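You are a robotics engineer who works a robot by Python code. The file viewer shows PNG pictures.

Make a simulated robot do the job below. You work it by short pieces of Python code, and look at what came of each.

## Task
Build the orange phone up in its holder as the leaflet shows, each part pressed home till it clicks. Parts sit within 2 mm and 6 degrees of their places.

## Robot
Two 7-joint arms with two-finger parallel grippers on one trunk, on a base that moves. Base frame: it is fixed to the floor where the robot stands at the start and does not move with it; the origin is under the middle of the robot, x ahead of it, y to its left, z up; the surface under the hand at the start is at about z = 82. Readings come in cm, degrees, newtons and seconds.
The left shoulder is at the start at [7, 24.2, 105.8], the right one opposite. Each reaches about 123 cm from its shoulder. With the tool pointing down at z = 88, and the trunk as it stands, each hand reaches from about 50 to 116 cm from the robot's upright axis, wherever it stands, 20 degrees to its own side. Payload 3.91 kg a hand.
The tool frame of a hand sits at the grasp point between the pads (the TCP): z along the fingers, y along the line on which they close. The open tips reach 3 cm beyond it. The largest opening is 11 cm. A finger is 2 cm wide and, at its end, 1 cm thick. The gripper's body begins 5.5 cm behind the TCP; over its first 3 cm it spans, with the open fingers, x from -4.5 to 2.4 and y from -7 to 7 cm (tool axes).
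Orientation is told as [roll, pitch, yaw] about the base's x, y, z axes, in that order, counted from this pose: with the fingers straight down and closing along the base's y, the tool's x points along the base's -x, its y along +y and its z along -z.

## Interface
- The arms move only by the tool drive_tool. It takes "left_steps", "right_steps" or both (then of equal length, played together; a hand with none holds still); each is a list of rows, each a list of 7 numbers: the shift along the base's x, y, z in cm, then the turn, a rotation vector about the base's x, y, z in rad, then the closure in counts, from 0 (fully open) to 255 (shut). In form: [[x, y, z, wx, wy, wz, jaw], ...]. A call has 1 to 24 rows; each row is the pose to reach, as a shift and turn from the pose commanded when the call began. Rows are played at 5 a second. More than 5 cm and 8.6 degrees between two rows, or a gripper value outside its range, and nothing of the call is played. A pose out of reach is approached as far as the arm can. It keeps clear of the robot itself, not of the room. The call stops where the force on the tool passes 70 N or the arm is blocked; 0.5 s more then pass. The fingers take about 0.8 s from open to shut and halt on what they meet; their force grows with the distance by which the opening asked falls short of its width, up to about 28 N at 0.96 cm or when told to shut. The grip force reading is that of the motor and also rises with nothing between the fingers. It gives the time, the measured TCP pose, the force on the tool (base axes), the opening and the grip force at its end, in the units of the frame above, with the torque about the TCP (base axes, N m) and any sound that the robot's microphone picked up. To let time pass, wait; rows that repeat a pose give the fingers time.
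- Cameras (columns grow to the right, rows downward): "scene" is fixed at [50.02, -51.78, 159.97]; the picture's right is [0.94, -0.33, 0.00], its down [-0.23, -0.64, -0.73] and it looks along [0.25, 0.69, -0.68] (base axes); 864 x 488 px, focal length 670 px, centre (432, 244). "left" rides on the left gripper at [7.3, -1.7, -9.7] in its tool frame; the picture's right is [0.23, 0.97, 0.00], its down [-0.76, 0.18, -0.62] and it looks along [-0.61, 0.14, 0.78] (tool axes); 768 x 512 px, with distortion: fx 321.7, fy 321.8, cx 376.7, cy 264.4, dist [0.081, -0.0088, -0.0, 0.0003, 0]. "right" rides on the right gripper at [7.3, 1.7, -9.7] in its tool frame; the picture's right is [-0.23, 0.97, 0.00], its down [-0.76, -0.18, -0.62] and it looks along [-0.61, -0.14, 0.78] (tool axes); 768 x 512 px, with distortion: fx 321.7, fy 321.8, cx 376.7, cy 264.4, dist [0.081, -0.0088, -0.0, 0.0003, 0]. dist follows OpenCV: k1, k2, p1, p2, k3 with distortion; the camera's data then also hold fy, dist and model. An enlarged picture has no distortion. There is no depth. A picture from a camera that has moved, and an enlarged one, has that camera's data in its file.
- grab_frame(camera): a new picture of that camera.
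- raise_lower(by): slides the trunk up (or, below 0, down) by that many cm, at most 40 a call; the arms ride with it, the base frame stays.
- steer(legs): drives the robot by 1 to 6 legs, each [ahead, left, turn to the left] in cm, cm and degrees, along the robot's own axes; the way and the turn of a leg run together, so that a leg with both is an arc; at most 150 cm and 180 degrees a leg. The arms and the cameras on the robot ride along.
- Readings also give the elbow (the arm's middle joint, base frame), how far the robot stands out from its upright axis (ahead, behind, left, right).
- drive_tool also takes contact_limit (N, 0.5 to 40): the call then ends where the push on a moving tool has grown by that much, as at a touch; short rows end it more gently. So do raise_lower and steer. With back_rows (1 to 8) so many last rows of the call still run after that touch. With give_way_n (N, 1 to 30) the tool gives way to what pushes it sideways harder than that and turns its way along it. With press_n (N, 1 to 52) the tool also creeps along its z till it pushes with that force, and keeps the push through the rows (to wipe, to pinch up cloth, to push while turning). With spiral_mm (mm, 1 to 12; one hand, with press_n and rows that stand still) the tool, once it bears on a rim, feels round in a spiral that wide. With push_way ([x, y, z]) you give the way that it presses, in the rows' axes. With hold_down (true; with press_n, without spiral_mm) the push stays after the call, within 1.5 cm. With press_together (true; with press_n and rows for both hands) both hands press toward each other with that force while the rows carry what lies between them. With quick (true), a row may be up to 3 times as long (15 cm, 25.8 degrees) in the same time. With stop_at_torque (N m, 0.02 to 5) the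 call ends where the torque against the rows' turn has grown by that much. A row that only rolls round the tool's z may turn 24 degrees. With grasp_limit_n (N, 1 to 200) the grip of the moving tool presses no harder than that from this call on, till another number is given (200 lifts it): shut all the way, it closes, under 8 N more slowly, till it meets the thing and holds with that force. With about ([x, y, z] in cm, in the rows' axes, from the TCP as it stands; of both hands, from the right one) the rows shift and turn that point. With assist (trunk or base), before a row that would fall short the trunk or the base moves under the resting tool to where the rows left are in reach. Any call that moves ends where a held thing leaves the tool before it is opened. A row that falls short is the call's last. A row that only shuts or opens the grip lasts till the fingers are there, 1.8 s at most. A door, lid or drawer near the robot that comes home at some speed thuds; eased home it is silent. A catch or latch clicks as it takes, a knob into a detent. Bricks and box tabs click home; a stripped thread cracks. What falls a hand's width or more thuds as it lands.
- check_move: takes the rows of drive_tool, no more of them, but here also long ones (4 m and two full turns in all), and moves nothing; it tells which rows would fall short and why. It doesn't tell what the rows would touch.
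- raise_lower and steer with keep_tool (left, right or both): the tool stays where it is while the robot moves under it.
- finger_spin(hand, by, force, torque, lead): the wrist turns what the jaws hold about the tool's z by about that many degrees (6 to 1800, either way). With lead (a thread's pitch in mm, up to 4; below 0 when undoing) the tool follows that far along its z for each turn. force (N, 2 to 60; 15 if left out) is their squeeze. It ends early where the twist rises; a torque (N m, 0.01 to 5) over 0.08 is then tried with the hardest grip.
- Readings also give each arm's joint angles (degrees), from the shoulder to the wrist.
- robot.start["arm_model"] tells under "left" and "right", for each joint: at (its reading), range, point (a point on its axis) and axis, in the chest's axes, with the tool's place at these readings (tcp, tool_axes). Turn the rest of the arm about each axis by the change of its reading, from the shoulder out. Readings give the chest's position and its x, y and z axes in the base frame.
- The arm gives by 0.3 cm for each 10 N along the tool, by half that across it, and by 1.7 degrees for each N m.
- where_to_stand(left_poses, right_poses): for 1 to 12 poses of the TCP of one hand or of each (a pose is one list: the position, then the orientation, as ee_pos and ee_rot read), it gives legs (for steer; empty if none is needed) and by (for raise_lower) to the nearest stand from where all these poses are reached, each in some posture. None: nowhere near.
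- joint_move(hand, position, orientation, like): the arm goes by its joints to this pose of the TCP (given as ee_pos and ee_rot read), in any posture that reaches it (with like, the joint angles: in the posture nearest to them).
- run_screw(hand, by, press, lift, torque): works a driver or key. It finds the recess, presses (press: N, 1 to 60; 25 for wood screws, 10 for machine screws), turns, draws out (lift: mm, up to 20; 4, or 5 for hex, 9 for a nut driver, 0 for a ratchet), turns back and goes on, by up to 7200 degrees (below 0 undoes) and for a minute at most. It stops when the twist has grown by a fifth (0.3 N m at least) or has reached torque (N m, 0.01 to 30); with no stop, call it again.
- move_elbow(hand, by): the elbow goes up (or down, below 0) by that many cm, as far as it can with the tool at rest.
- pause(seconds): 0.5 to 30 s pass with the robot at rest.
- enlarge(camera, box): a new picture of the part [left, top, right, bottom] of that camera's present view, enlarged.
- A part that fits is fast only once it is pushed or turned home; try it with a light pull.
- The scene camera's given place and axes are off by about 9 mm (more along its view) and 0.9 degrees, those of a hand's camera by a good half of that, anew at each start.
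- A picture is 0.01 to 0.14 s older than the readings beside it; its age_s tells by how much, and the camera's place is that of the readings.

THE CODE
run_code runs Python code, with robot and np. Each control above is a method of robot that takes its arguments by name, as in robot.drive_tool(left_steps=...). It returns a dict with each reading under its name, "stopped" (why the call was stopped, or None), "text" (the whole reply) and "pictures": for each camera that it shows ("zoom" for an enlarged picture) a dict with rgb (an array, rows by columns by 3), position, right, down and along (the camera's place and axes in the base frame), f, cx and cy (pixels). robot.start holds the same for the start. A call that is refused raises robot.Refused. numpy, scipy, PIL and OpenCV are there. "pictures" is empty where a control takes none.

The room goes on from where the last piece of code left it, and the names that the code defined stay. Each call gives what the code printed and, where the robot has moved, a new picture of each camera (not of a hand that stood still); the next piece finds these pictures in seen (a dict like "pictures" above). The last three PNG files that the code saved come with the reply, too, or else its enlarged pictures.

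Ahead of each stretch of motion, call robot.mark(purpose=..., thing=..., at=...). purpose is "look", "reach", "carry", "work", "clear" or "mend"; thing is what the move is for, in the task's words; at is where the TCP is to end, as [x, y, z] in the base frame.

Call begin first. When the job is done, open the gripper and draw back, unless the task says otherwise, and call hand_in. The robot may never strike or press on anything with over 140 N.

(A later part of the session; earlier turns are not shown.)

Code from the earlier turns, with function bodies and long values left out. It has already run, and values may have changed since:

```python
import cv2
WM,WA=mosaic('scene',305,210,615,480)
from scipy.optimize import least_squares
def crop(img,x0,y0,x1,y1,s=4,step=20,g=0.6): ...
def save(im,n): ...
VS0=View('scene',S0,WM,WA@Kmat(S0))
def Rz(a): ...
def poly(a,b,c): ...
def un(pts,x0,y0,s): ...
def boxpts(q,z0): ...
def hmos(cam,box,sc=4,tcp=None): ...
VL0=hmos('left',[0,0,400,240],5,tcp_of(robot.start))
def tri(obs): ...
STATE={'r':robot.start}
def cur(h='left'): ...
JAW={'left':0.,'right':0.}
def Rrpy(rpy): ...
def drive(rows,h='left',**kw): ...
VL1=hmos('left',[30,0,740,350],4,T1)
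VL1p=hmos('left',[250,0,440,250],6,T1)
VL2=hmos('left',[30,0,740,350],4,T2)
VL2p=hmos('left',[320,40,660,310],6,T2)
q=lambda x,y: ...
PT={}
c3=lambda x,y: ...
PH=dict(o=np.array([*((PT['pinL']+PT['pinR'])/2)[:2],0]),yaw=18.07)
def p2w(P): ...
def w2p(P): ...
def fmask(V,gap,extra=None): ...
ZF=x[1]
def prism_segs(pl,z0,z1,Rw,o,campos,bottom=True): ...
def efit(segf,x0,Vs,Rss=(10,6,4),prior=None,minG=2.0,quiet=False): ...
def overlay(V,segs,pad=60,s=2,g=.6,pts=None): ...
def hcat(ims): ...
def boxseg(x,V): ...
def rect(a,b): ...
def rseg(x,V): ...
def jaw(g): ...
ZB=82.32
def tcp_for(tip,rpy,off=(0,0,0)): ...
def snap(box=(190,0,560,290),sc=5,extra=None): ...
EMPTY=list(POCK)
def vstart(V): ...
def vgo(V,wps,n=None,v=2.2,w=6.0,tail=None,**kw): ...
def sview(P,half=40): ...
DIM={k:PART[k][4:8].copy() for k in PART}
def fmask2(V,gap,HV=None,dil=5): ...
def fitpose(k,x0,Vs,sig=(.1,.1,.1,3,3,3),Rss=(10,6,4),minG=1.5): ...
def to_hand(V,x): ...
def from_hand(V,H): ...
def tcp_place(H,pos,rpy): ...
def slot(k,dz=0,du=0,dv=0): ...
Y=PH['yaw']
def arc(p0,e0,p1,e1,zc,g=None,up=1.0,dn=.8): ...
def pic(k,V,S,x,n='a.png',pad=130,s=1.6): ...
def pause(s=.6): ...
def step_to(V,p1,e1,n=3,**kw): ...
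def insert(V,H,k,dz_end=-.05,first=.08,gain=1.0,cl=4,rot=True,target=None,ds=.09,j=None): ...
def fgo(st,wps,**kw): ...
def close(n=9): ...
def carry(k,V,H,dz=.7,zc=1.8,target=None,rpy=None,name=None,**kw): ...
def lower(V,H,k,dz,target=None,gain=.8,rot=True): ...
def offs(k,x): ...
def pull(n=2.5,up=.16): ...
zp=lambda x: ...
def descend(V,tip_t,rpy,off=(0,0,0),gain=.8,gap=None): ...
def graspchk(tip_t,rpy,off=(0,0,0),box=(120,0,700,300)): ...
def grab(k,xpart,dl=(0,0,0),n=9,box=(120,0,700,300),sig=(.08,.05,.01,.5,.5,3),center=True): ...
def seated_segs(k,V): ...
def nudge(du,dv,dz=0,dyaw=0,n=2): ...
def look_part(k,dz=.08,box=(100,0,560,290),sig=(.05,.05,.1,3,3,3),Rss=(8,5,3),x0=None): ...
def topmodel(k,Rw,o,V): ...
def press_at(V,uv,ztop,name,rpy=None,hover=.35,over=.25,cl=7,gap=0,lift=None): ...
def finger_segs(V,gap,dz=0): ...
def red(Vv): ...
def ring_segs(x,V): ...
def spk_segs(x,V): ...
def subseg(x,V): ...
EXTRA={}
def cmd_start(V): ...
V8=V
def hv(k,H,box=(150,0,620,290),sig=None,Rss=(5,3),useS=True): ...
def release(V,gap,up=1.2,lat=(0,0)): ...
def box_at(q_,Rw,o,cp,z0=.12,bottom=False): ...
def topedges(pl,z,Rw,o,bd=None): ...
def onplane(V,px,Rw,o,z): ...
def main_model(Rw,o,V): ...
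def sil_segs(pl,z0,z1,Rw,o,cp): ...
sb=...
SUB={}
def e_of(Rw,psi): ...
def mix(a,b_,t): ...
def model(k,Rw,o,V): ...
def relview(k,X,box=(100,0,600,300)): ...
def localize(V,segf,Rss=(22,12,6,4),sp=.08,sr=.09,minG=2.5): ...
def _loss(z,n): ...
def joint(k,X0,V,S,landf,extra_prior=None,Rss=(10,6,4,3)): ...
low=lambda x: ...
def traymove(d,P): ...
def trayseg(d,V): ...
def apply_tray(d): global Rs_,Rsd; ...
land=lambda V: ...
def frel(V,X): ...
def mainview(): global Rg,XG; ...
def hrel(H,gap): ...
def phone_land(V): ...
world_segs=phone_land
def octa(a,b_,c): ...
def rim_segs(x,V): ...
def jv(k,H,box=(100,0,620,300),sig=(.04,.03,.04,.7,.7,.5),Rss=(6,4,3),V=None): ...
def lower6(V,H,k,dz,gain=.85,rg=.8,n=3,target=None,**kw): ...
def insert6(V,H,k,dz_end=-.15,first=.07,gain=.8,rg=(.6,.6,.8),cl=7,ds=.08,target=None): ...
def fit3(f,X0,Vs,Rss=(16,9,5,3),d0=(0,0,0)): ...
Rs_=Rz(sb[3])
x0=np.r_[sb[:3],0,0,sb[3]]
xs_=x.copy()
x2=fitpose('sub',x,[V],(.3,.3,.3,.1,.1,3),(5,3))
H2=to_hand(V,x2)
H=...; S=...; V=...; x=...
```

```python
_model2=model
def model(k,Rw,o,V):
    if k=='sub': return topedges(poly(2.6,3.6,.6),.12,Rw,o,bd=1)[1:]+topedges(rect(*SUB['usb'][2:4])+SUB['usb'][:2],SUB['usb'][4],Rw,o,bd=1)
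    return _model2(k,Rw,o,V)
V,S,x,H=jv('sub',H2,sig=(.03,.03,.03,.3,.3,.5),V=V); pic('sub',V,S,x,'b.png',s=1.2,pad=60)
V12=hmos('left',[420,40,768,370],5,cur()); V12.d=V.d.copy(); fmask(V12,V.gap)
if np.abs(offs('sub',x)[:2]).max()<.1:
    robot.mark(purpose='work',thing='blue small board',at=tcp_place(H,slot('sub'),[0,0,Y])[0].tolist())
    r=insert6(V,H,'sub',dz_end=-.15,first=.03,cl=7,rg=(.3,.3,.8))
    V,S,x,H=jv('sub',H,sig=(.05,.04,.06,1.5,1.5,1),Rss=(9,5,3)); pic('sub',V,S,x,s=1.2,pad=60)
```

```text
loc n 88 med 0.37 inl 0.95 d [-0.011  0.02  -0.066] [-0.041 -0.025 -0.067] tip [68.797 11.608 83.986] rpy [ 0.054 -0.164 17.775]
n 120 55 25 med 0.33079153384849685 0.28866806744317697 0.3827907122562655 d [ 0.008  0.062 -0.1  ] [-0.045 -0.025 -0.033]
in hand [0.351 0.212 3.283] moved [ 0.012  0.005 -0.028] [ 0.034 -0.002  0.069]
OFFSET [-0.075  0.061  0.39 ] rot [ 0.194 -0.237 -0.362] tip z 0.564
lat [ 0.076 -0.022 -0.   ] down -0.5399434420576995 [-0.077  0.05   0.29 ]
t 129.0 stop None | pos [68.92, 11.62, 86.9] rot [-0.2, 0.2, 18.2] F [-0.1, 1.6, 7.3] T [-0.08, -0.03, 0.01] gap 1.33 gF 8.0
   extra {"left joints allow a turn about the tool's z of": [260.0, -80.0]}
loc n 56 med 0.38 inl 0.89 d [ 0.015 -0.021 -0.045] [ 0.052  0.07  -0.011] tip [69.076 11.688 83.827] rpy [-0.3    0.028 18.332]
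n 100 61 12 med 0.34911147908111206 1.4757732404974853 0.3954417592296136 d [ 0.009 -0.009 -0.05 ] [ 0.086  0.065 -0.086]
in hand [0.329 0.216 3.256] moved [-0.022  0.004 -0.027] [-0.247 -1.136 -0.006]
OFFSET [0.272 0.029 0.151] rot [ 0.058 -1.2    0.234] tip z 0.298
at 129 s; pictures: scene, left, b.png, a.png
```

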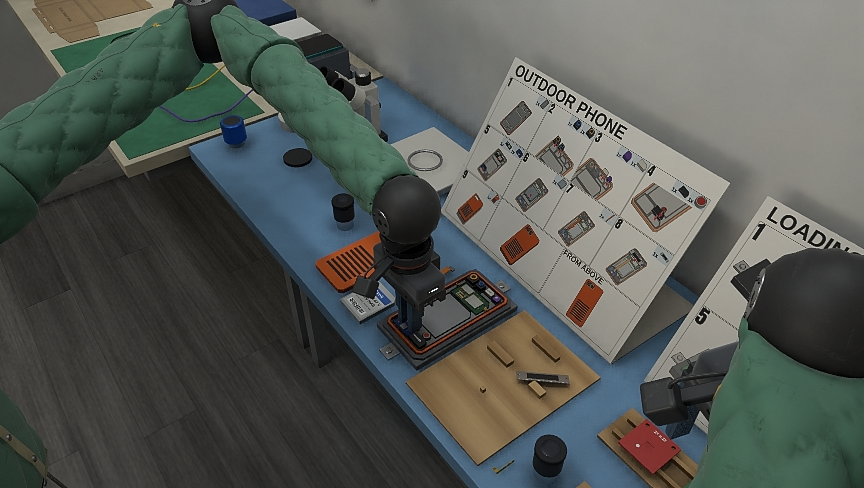

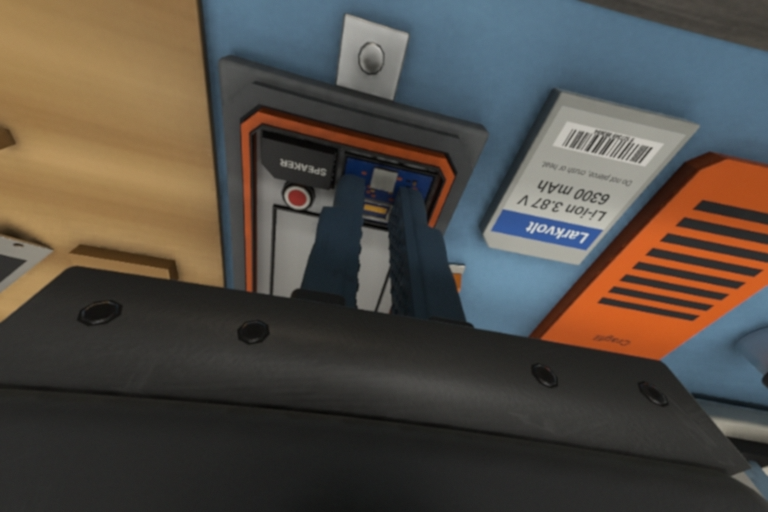

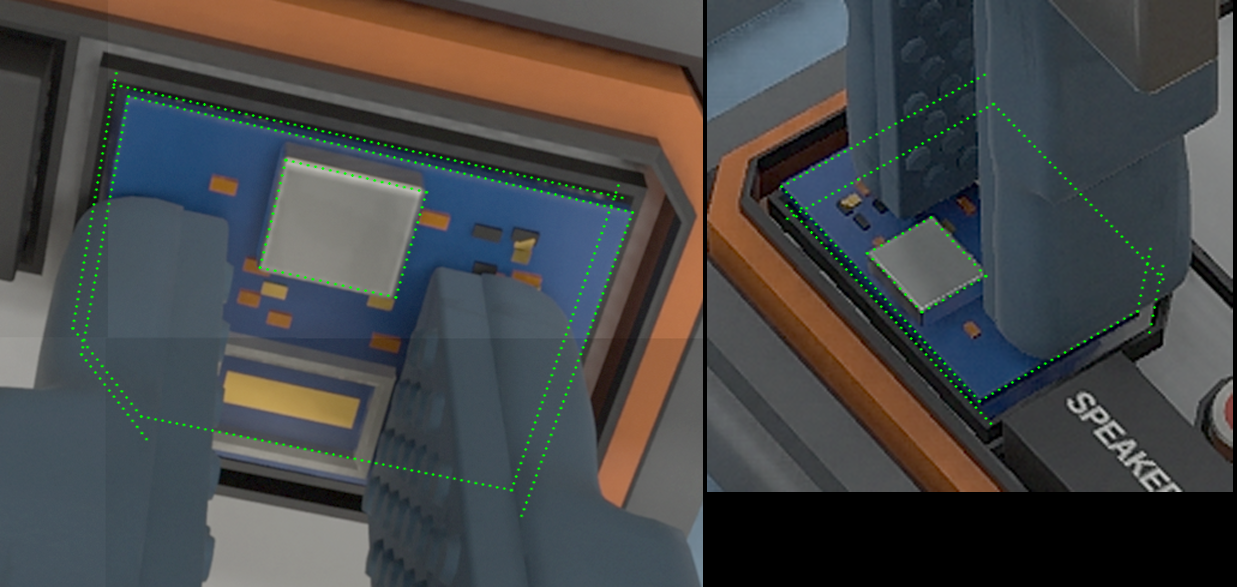

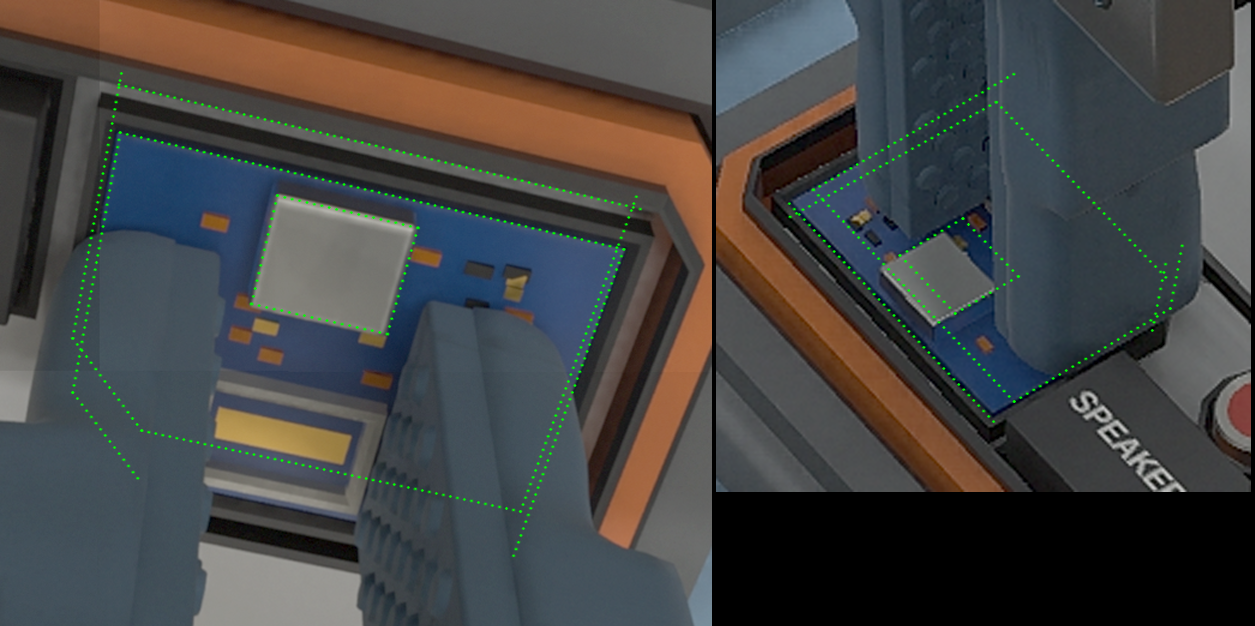

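```python
# battery label and cover stripes as landmarks
cen=(PT['bTL']+PT['bTR']+PT['bBL']+PT['bBR'])/4; dv=PT['bTL']-PT['bTR']; yb=np.degrees(np.arctan2(dv[1],dv[0]))-90
BAND=efit(lambda q_,V:topedges(rect(*q_[4:6]),0,Rz(q_[3]),q_[:3],bd=-1),[*cen,yb,1.27,5.2],[VS0,VL0,VL1,VL2,V12],(6,3),minG=4); print('band',BAND)
cen=(PT['cTL']+PT['cTR']+PT['cBL']+PT['cBR'])/4; dv=PT['cTL']-PT['cTR']; yc=np.degrees(np.arctan2(dv[1],dv[0]))-90
def stripes(Rw,o,w,l,pitch,z=0,u0=0): return sum([topedges(rect(w,l)+[u0+(i-3.5)*pitch,0],z,Rw,o,bd=-1) for i in range(8)],[])
STR=efit(lambda q_,V:stripes(Rz(q_[3]),q_[:3],*q_[4:7]),[*cen,yc,.5,6,.9],[VS0,VL0,VL1,VL2,V12],(6,3),minG=4); print('stripes',STR)
EXTRA['band']=lambda V:topedges(rect(*BAND[4:6]),0,Rz(BAND[3]),BAND[:3],bd=-1)
EXTRA['str']=lambda V:stripes(Rz(STR[3]),STR[:3],*STR[4:7])[::3]
EMPTY.remove('sub')
x=fitpose('sub',[*slot('sub',.08),0,0,Y],[S],(.02,.02,.1,.5,.5,1),(6,3)); print(offs('sub',x),x[3:])
drive([[0,0,.12,0,0,0,255.],[0,0,.22,0,0,0,jaw(1.75)]])
V=snap((150,0,700,330)); sg=localize(V,world_segs); print(w2p(V.tip)-[0,0,ZF])
def press_at(V,uv,ztop,name,rpy=None,hover=.35,over=.25,cl=7,gap=0,lift=None,box=(100,0,700,330)):
    p0,e0=cmd_start(V); rpy=[0,0,e0[2]] if rpy is None else rpy
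    p1=tcp_for(p2w([*uv,ZF+ztop+.1+hover])[0],rpy); zt=max(p1[2],p0[2]+.3) if lift is None else p0[2]+lift
    robot.mark(purpose='work',thing=name,at=(p1-[0,0,hover+.1]).tolist())
    wps=[([p0[0],p0[1],zt],e0,None),([p1[0],p1[1],zt],rpy,gap)]+([(p1,rpy,gap)] if zt>p1[2]+.05 else [])
    dd=np.linalg.norm((p1-p0)[:2]); fgo((p0,e0),wps,v=.45 if dd<1.2 else .8)
    V=snap(box); localize(V,world_segs); t=w2p(V.tip)[0]-[0,0,ZF]; print('tip in phone',t)
    if np.abs(np.array(uv)-t[:2]).max()>.3 or abs(t[2]-ztop-.1-hover)>.3: return V,None
    d=Rz(Y)@[*((np.array(uv)-t[:2])*.7),0]; tot=ztop-over-t[2]
    zs=np.linspace(0,tot,int(np.ceil(-tot/.09))+1)[1:]
    r=drive([[float(d[0]),float(d[1]),float(z),0,0,0,JAW['left']] for z in zs],contact_limit=cl)
    V=snap(box); localize(V,world_segs); print('tip in phone',w2p(V.tip)[0]-[0,0,ZF]); return V,r
save(cv2.resize(overlay(V,sg+model('sub',Rz(Y),slot('sub',.1),V),900,1),None,fx=.55,fy=.55,interpolation=cv2.INTER_AREA),'a.png')
if np.abs(w2p(V.tip)[0,:2]-[-10.72,1.39]).max()<.15:
    V,r=press_at(V,(-10.33,1.42),.33,'blue small board',rpy=[0,0,Y],over=.2,hover=.3)
```

```text
n [36, 44, 46, 43, 52] med 0.24 inl 0.93
band [66.271 19.832 82.741 18.069  1.279  5.211]
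  n [256, 185, 274, 250, 277] med 0.27 inl 0.99
stripes [64.048 28.071 82.782 18.035  0.502  6.038  0.902]
  n [30] med 0.14 inl 1.0
[-0.012  0.01   0.145] [-0.002 -0.078 18.117]
t 129.8 stop None | pos [68.93, 11.71, 86.82] rot [-0.1, 0.3, 18.2] F [-2.3, 1.1, 2.7] T [0.02, 0.08, 0.05] gap 1.65 gF 0.1
   extra {"left joints allow a turn about the tool's z of": [260.0, -80.0]}
loc n 192 med 0.3 inl 0.95 d [ 0.068 -0.014 -0.059] [-0.093  0.119 -0.13 ] tip [68.93  11.63  83.678] rpy [-0.162  0.291 18.267]
[[-10.619   1.418   0.226]]
t 130.9 stop None | pos [69.22, 11.7, 87.61] rot [0.0, -0.3, 17.9] F [-0.4, 0.0, 0.5] T [0.03, 0.0, 0.0] gap 0.03 gF 11.8
   extra {"left joints allow a turn about the tool's z of": [260.0, -80.0]}
loc n 190 med 0.3 inl 0.96 d [ 0.03  -0.005  0.012] [-0.051  0.195 -0.112] tip [69.202 11.669 84.244] rpy [ 0.006 -0.274 17.805]
tip in phone [-10.348   1.37    0.791]
t 132.8 stop None | pos [69.19, 11.63, 86.79] rot [0.0, -0.2, 17.9] F [-1.8, -1.8, 3.4] T [-0.05, 0.02, 0.02] gap 0.03 gF 12.6
   extra {"left joints allow a turn about the tool's z of": [260.0, -80.0], 'heard': 'snap'}
   !! heard: snap
loc n 185 med 0.33 inl 0.94 d [ 0.094 -0.02  -0.036] [-0.065  0.122  0.013] tip [69.166 11.734 83.704] rpy [ 0.119 -0.209 17.964]
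tip in phone [-10.363   1.443   0.251]
at 133 s; pictures: scene, left, a.png
```

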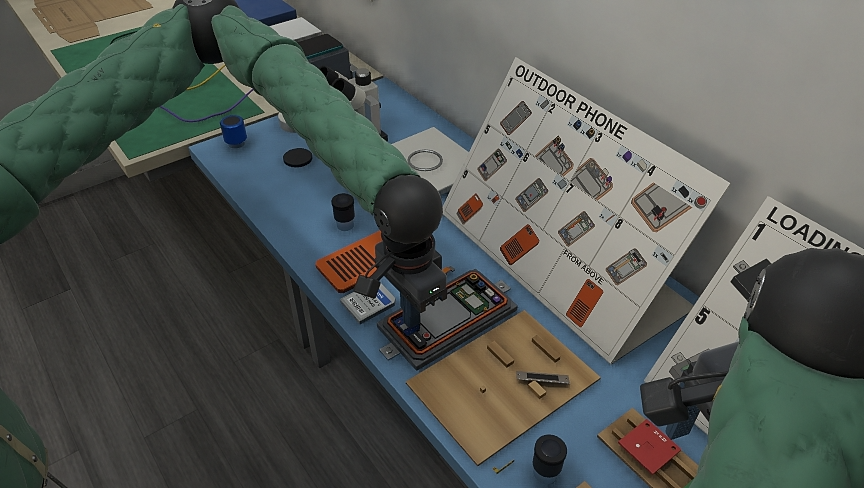

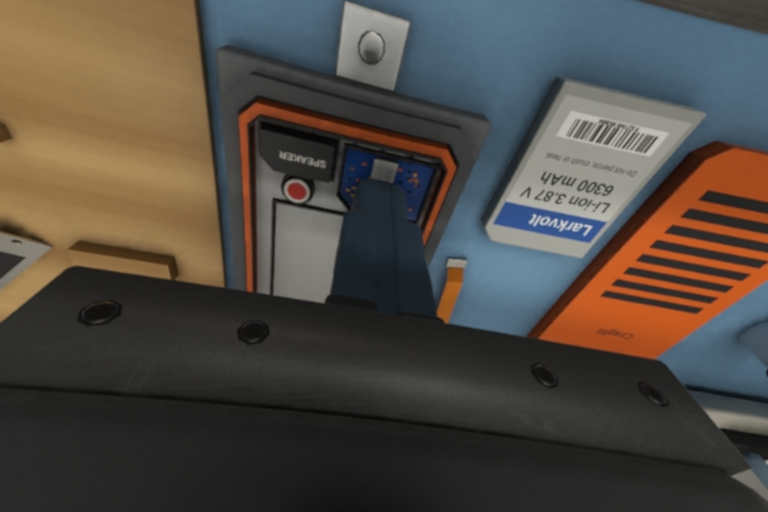

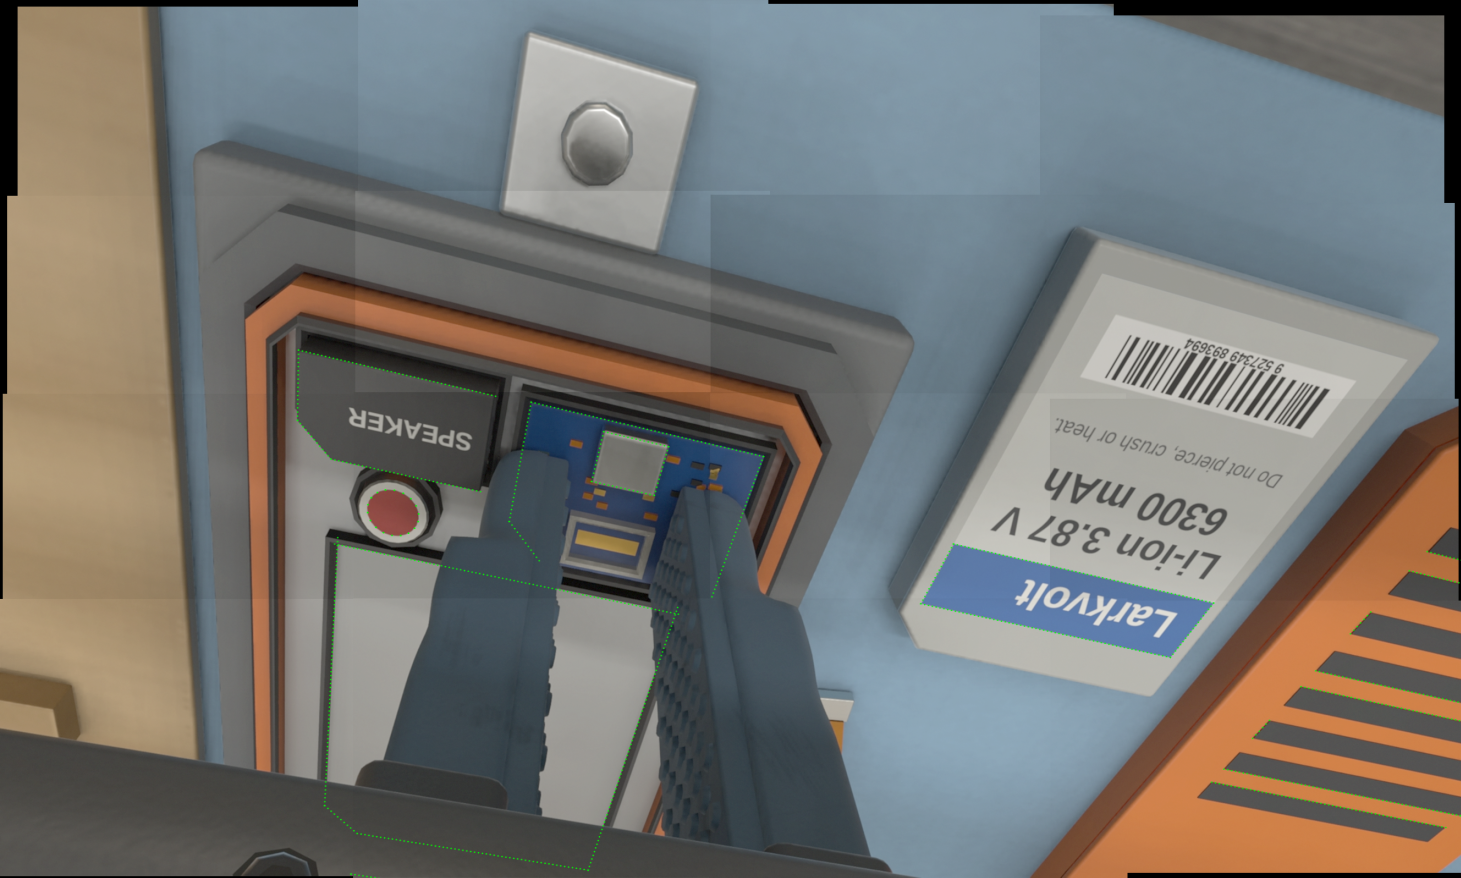

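```python
pk={'t0':(435,419),'t1':(543,526),'t2':(538,557),'t3':(328,668),'t4':(210,536),'b3':(328,687),'b4':(211,556),'b2':(537,576)}
s=least_squares(lambda q_:np.concatenate([VS0.proj(boxpts(q_,82.0)[k])[0]-v for k,v in pk.items()]),[64.5,19.3,18,7.2,5.8,.7,.75]); q0=s.x; print(q0,s.cost)
BT=efit(boxseg,[q0[0],q0[1],82.0,*q0[2:]],[VS0,VL0,VL1,VL2,V12],(6,4,3)); print('battery',BT,w2p(BT[:3]),(BAND[:3]-BT[:3])@Rz(BT[3]))
cc=(VS0.onz((549,77),82.79)[0]+VS0.onz((229,477),82.79)[0])/2
def covseg(x,V): return prism_segs(octa(*x[4:7]),0,x[7],Rz(x[3]),x[:3],V.pose()[1])
CV=efit(covseg,[cc[0],cc[1],82.0,18.05,17.6,8.4,.6,.79],[VS0,VL0,VL1,VL2,V12],(14,8,4,3)); print('cover',CV,w2p(CV[:3]),(STR[:3]-CV[:3])@Rz(CV[3]))
print('holder corner',w2p(VS0.onz((431,678),82.9)),w2p(tri([(VS0,(467,688)),(VL2,q(1170,665))])[0]))
RIM=efit(lambda x,V:topedges(octa(*x[2:5])+x[:2],ZF+x[5],Rz(Y),PH['o']),[-4.6,0,17.6,8.4,.6,.38],[VS0,VL0,VL1p,VL2p,V8],(4,3)); print('rim',RIM)
save(hcat([crop(WM,595,460,715,555,6,10),crop(WM,820,320,920,400,6,10)]),'a.png')
save(hcat([crop(VL1.img,1500,350,1610,480,5,10),crop(VL1.img,1410,780,1510,860,5,10)]),'b.png')
save(hcat([crop(VL2.img,1840,925,1980,1060,5,10),crop(VL2.img,1520,1125,1630,1220,6,10)]),'c.png')
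```

```text
[64.402 19.157 18.158  7.177  5.755  0.719  0.754] 9.054329925150057
  n [88, 35, 30, 69, 54] med 0.64 inl 0.79
battery [64.415 19.237 81.815 18.025  7.177  5.745  0.729  0.896] [[-12.548  10.051  81.815]] [ 1.949 -0.008  0.925]
  n [99, 33, 55, 50, 53] med 0.28 inl 0.92
cover [67.479 29.19  81.836 17.986 17.423  8.419  0.593  0.889] [[-6.546 18.561 81.836]] [-3.609 -0.005  0.947]
holder corner [[-14.299   5.146  82.9  ]] [[-14.004   3.917  83.481]]
  n [49, 26, 44, 48, 19] med 0.28 inl 0.95
rim [-4.617  0.004 17.58   8.433  0.604  0.407]
at 133 s; pictures: a.png, b.png, c.png
```

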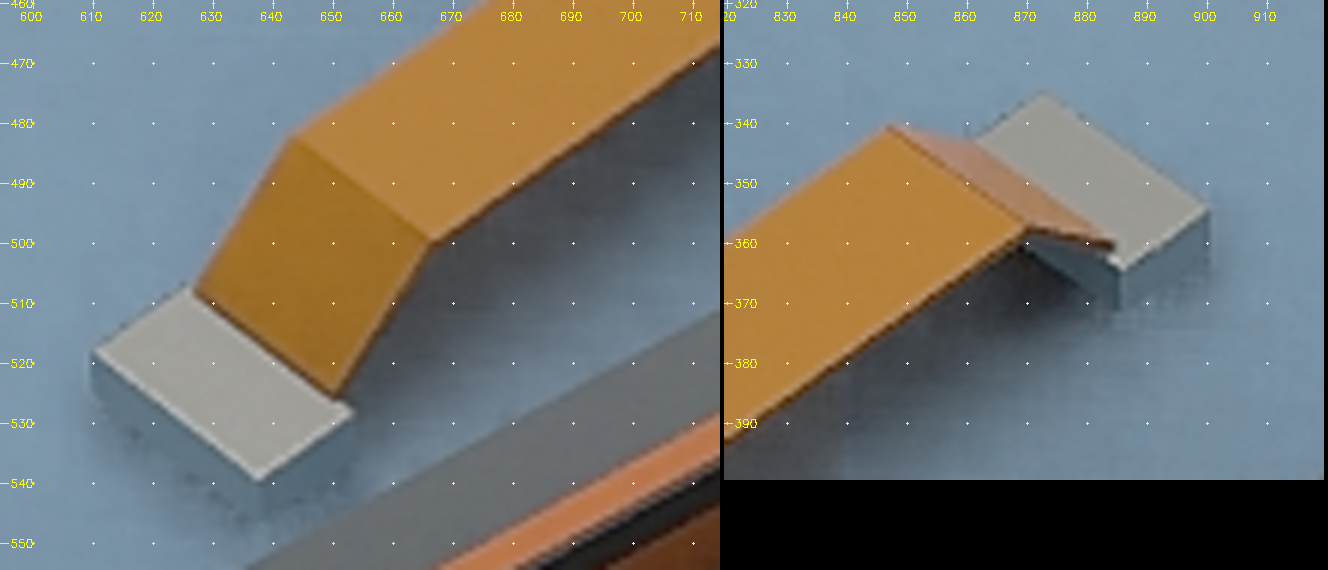

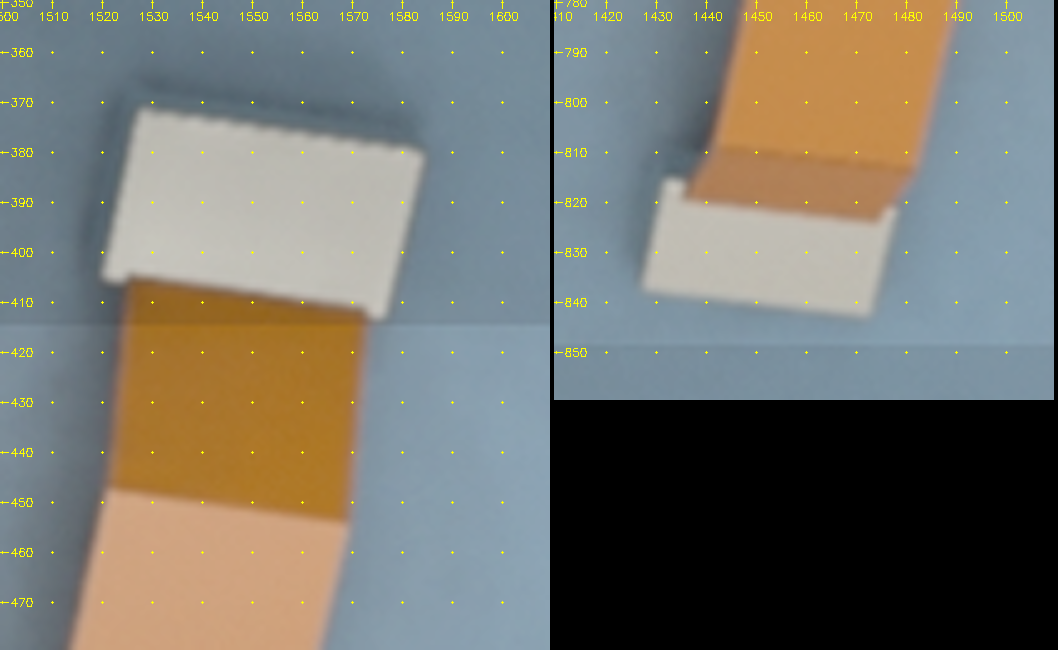

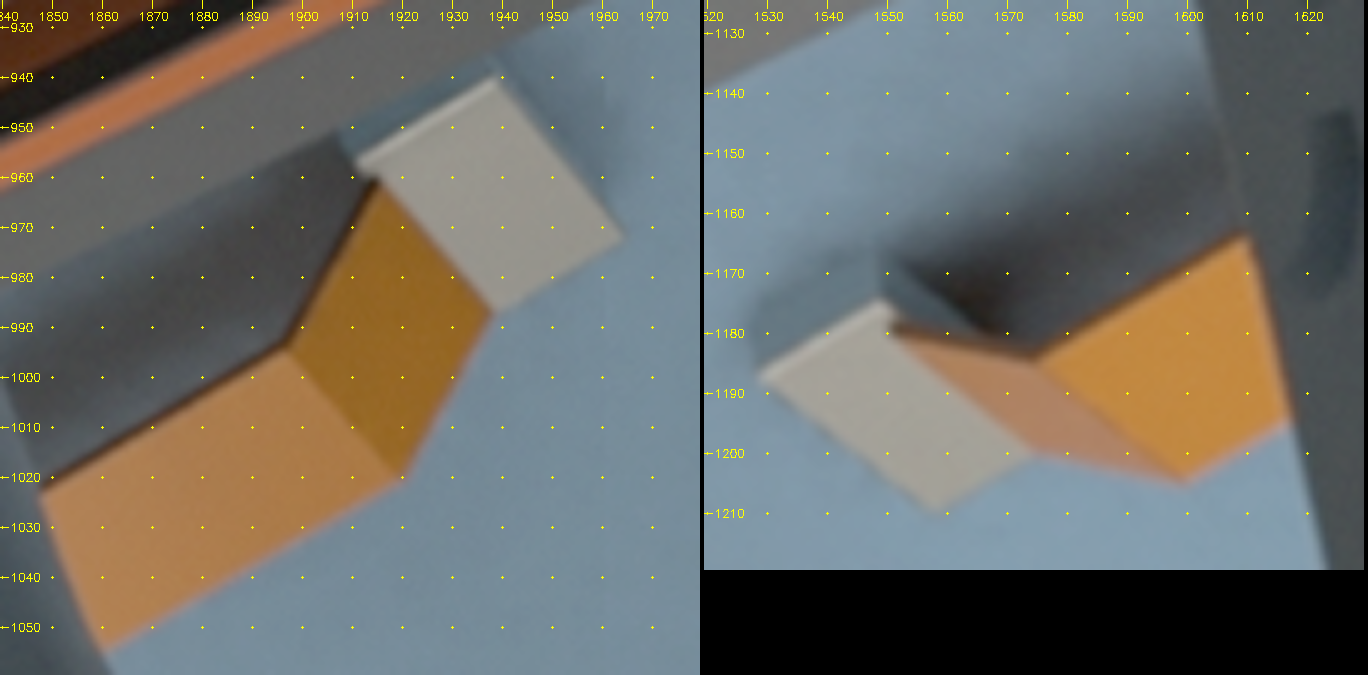

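```python
sN=un({'o+':(91,350),'o-':(259,480),'i-':(354,410),'s+':(292,135),'s-':(433,240)},595,460,6); sF=un({'o+':(1044,91),'o-':(1210,208),'i-':(1122,271),'s+':(889,126),'s-':(1030,226)},820-724/6,320,6)
aN=un({'o-':(138,108),'o+':(425,151),'i-':(101,280),'s-':(106,488),'s+':(349,523)},1500,350,5); aF=un({'o-':(642,290),'o+':(872,319),'i-':(665,178),'s-':(715,145),'s+':(917,168)},1410-554/5,780,5)
bN=un({'o-':(496,77),'o+':(623,238),'i-':(355,160),'s-':(288,345),'s+':(402,482)},1840,925,5); bF=un({'o-':(757,377),'o+':(937,516),'i-':(880,300),'s-':(1034,360),'s+':(1187,485)},1520-704/6,1125,6)
FN={k:tri([(VS0,sN[k]),(VL1,aN[k]),(VL2,bN[k])])[0] for k in sN}; FF={k:tri([(VS0,sF[k]),(VL1,aF[k]),(VL2,bF[k])])[0] for k in sF}
fc=(FN['o+']+FN['o-']+FF['o+']+FF['o-'])/4; du=FF['o+']+FF['o-']-FN['o+']-FN['o-']; fy=np.degrees(np.arctan2(du[1],du[0])); print(fc,fy,w2p(fc))
for k in FN: print(k,(FN[k]-fc)@Rz(fy),(FF[k]-fc)@Rz(fy))
print('plug bottom',tri([(VS0,un({0:(1118,308)},820-724/6,320,6)[0]),(VL2,un({0:(880,252)},1520-704/6,1125,6)[0])]))
EXTRA['subS']=lambda V:topedges(rect(*SUB['usb'][2:4])+SUB['usb'][:2],SUB['usb'][4],Rz(Y),slot('sub'),bd=1)
ZT=81.86
XB=np.array([BT[0],BT[1],ZT,0,0,18.05]); DIM['bat']=np.array([7.19,5.78,.71,.88])
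_model3=model
def model(k,Rw,o,V):
    if k=='bat': return prism_segs(poly(*DIM['bat'][:3]),0,.87,Rw,o,V.pose()[1],bottom=False)+topedges(rect(*BAND[4:6])+[1.949,-.004],.885,Rw,o,bd=-1)
    return _model3(k,Rw,o,V)
rpy=[0,0,18.05]; tip_t=XB[:3]+Rz(18.05)@[0,-.11,.67]
robot.mark(purpose='reach',thing='battery',at=tcp_for(tip_t,rpy).tolist())
st=cmd_start(V); p1=tcp_for(tip_t+[0,0,.75],rpy)
w_=arc(*st,p1,rpy,st[0][2]+1.9,up=1.1,dn=1.2); w_[3]=(w_[3][0],w_[3][1],6.5)
fgo(st,w_,v=1.5)
V=snap((100,0,700,330)); sg=localize(V,world_segs); V13=V; frel(V,XB)
save(cv2.resize(overlay(V,sg+model('bat',Rz(18.05),XB[:3],V)+finger_segs(V,V.gap),900,1),None,fx=.55,fy=.55,interpolation=cv2.INTER_AREA),'a.png')
S=sview(slot('sub')); save(overlay(S,model('sub',Rz(Y),slot('sub'),S)+seated_segs('spk',S)+model('motor',np.eye(3),slot('motor'),S),40,3),'b.png')
```

```text
[75.172 20.182 82.127] 25.49418059626602 [[-2.03   7.61  82.127]]
o+ [-4.995  0.544 -0.005] [4.998 0.541 0.007]
o- [-5.006 -0.544  0.006] [ 5.003 -0.541 -0.007]
i- [-4.418 -0.542  0.004] [ 4.411 -0.545 -0.012]
s+ [-3.856  0.452  0.619] [3.857 0.447 0.614]
s- [-3.864 -0.472  0.624] [ 3.869 -0.461  0.591]
plug bottom (array([79.361, 21.559, 81.913]), [0.0, 0.0])
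t 135.0 stop None | pos [64.47, 19.15, 86.46] rot [0.1, -0.2, 18.1] F [-0.3, 0.6, -0.4] T [0.04, -0.05, 0.0] gap 6.37 gF 0.1
   extra {"left joints allow a turn about the tool's z of": [260.0, -80.0]}
loc n 118 med 0.21 inl 0.87 d [-0.019  0.001  0.057] [-0.026  0.034 -0.085] tip [64.493 19.224 83.258] rpy [ 0.122 -0.223 18.027]
tip in part [ 0.07  -0.036  1.398]
[[ 1.069 -3.221  1.395  0.935]
 [-0.931 -3.221  1.387  0.927]
 [-0.931 -4.271  1.385  0.925]
 [ 1.069 -4.271  1.393  0.933]
 [ 1.072  3.149  1.408  0.948]
 [-0.928  3.149  1.401  0.941]
 [-0.928  4.199  1.403  0.943]
 [ 1.072  4.199  1.411  0.951]]
at 135 s; pictures: scene, left, a.png, b.png
```

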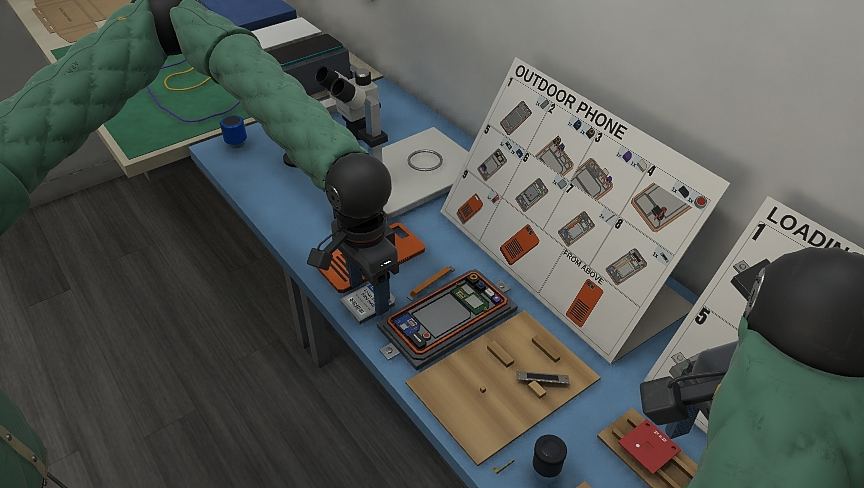

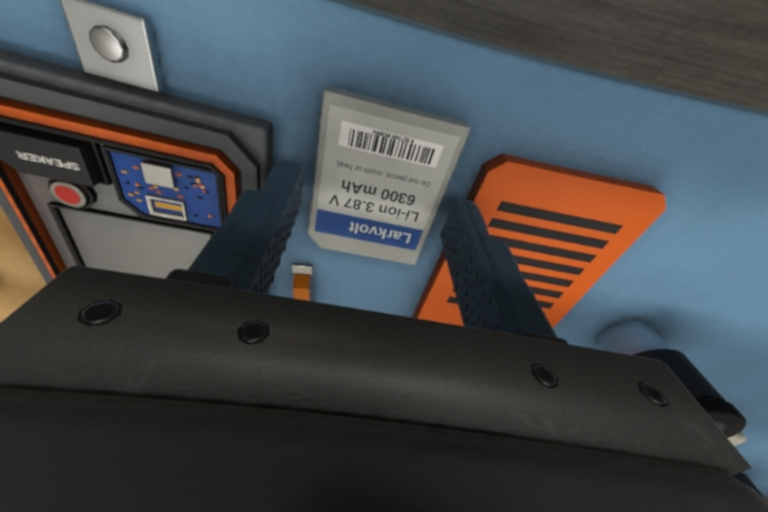

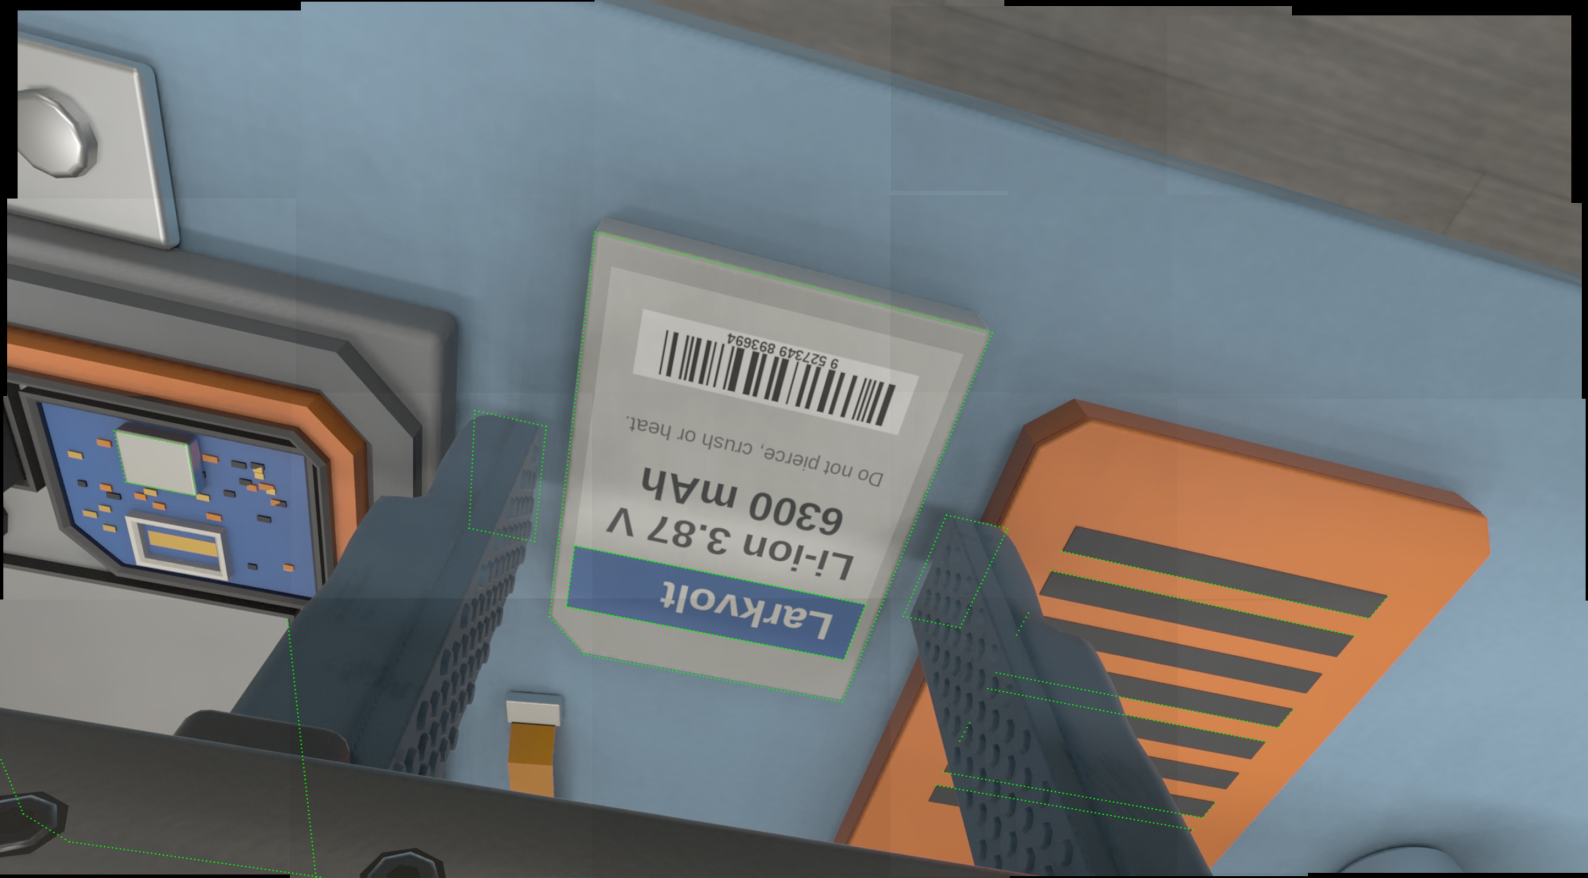

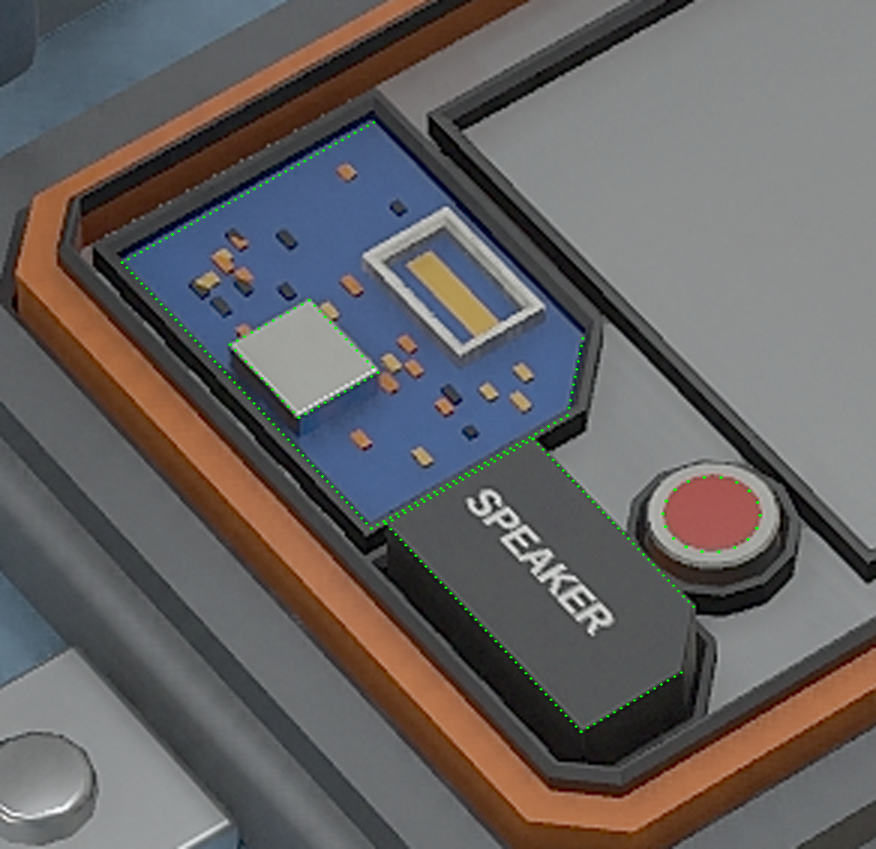

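```python
ZT=81.92; XB[2]=ZT; DIM['bat'][3]=.81
def model(k,Rw,o,V):
    if k=='bat': return prism_segs(poly(*DIM['bat'][:3]),0,.80,Rw,o,V.pose()[1],bottom=False)+topedges(rect(*BAND[4:6])+[1.949,-.004],.82,Rw,o,bd=-1)+topedges(rect(*BARC[2:4])+BARC[:2],.82,Rw,o,bd=1)
    return _model3(k,Rw,o,V)
P=onplane(V,np.array([[642,310],[919,376],[898,434],[633,373]])/.55,Rz(18.05),XB[:3],.82); BARC=np.r_[P.mean(0)[:2],np.ptp(P,axis=0)[:2]]
BARC=efit(lambda q_,V:topedges(rect(*q_[2:4])+q_[:2],.82,Rz(18.05),XB[:3],bd=1),BARC,[VS0,V12,V13,VL2],(8,4,3)); print(BARC)
tip_t=XB[:3]+Rz(18.05)@[0,-.1,.60]
p0,e0=vstart(V); p1=tcp_for(tip_t,rpy); pm=p1.copy(); pm[2]=p0[2]-.25
vgo(V,[(pm,rpy,None),(p1,rpy,None)],n=5,contact_limit=3)
V=snap((100,0,700,330)); sg=localize(V,world_segs); frel(V,XB)
zt=V.tip[2]-ZT
if STATE['r']['stopped'] is None and .45<zt<.72:
    dz=min(0,.6-zt) if zt>.64 else 0
    if dz: drive([[0,0,float(dz),0,0,0,JAW['left']]])
    EXTRA.pop('band')
    drive([[0,0,0,0,0,0,255.]],grasp_limit_n=13)
    V=snap((100,0,700,330)); localize(V,world_segs); H=to_hand(V,XB); H[0][1]=0
    V,S,x,H=jv('bat',H,V=V,sig=(.1,.05,.02,.2,.2,1),Rss=(10,6,3)); hrel(H,V.gap); pic('bat',V,S,x,s=.8,pad=80)
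```

```text
n [30, 52, 50, 40] med 0.39 inl 0.97
[-2.292 -0.005  0.947  4.182]
t 136.3 stop None | pos [64.35, 19.02, 85.71] rot [-0.2, 0.1, 18.0] F [-0.2, 0.4, -1.1] T [0.0, 0.02, 0.01] gap 6.37 gF 0.1
   extra {"left joints allow a turn about the tool's z of": [260.0, -80.0]}
loc n 119 med 0.25 inl 0.87 d [ 0.036  0.057 -0.083] [-0.081 -0.041 -0.142] tip [64.353 19.06  82.574] rpy [-0.273  0.122 18.014]
tip in part [-0.114 -0.149  0.654]
[[ 0.884 -3.334  0.668  0.268]
 [-1.116 -3.333  0.672  0.272]
 [-1.117 -4.383  0.677  0.277]
 [ 0.883 -4.384  0.673  0.273]
 [ 0.888  3.036  0.637  0.237]
 [-1.112  3.037  0.641  0.241]
 [-1.112  4.087  0.636  0.236]
 [ 0.888  4.086  0.632  0.232]]
t 136.8 stop None | pos [64.34, 19.03, 85.66] rot [-0.4, 0.1, 18.1] F [0.6, 0.0, -0.1] T [0.01, 0.03, 0.0] gap 6.37 gF 0.1
   extra {"left joints allow a turn about the tool's z of": [260.0, -80.0]}
t 137.8 stop None | pos [64.37, 19.14, 85.64] rot [-0.3, 0.2, 18.0] F [0.2, -0.8, 0.6] T [-0.02, -0.05, 0.02] gap 5.75 gF 10.6
   extra {'left_mean force': [-0.01, 0.15, 0.0], 'right_mean force': [0.19, -0.07, 0.08], "left joints allow a turn about the tool's z of": [260.0, -80.0]}
loc n 80 med 0.32 inl 0.8 d [-0.009  0.041  0.032] [-0.11   0.023 -0.124] tip [64.366 19.063 82.521] rpy [-0.2    0.223 18.023]
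loc n 80 med 0.32 inl 0.8 d [-0.009  0.041  0.032] [-0.11   0.023 -0.124] tip [64.366 19.063 82.521] rpy [-0.2    0.223 18.023]
n 145 144 66 med 0.32046934858665316 0.1572502993233586 0.5015303281681536 d [-0.087  0.043 -0.02 ] [-0.128  0.058 -0.105]
in hand [-0.12   0.007  3.701] moved [ 0.003  0.007 -0.009] [0.004 0.133 0.03 ]
OFFSET [-6.922  9.914 -1.508] rot [-0.078  0.159 -0.121] tip z -0.917
pad corners in part
 [[ 0.882 -2.88   0.599]
 [-1.118 -2.88   0.603]
 [ 0.881  2.87   0.58 ]
 [-1.119  2.87   0.583]]
tilt [-0.196  0.09   0.003]
at 138 s; pictures: scene, left, a.png
```

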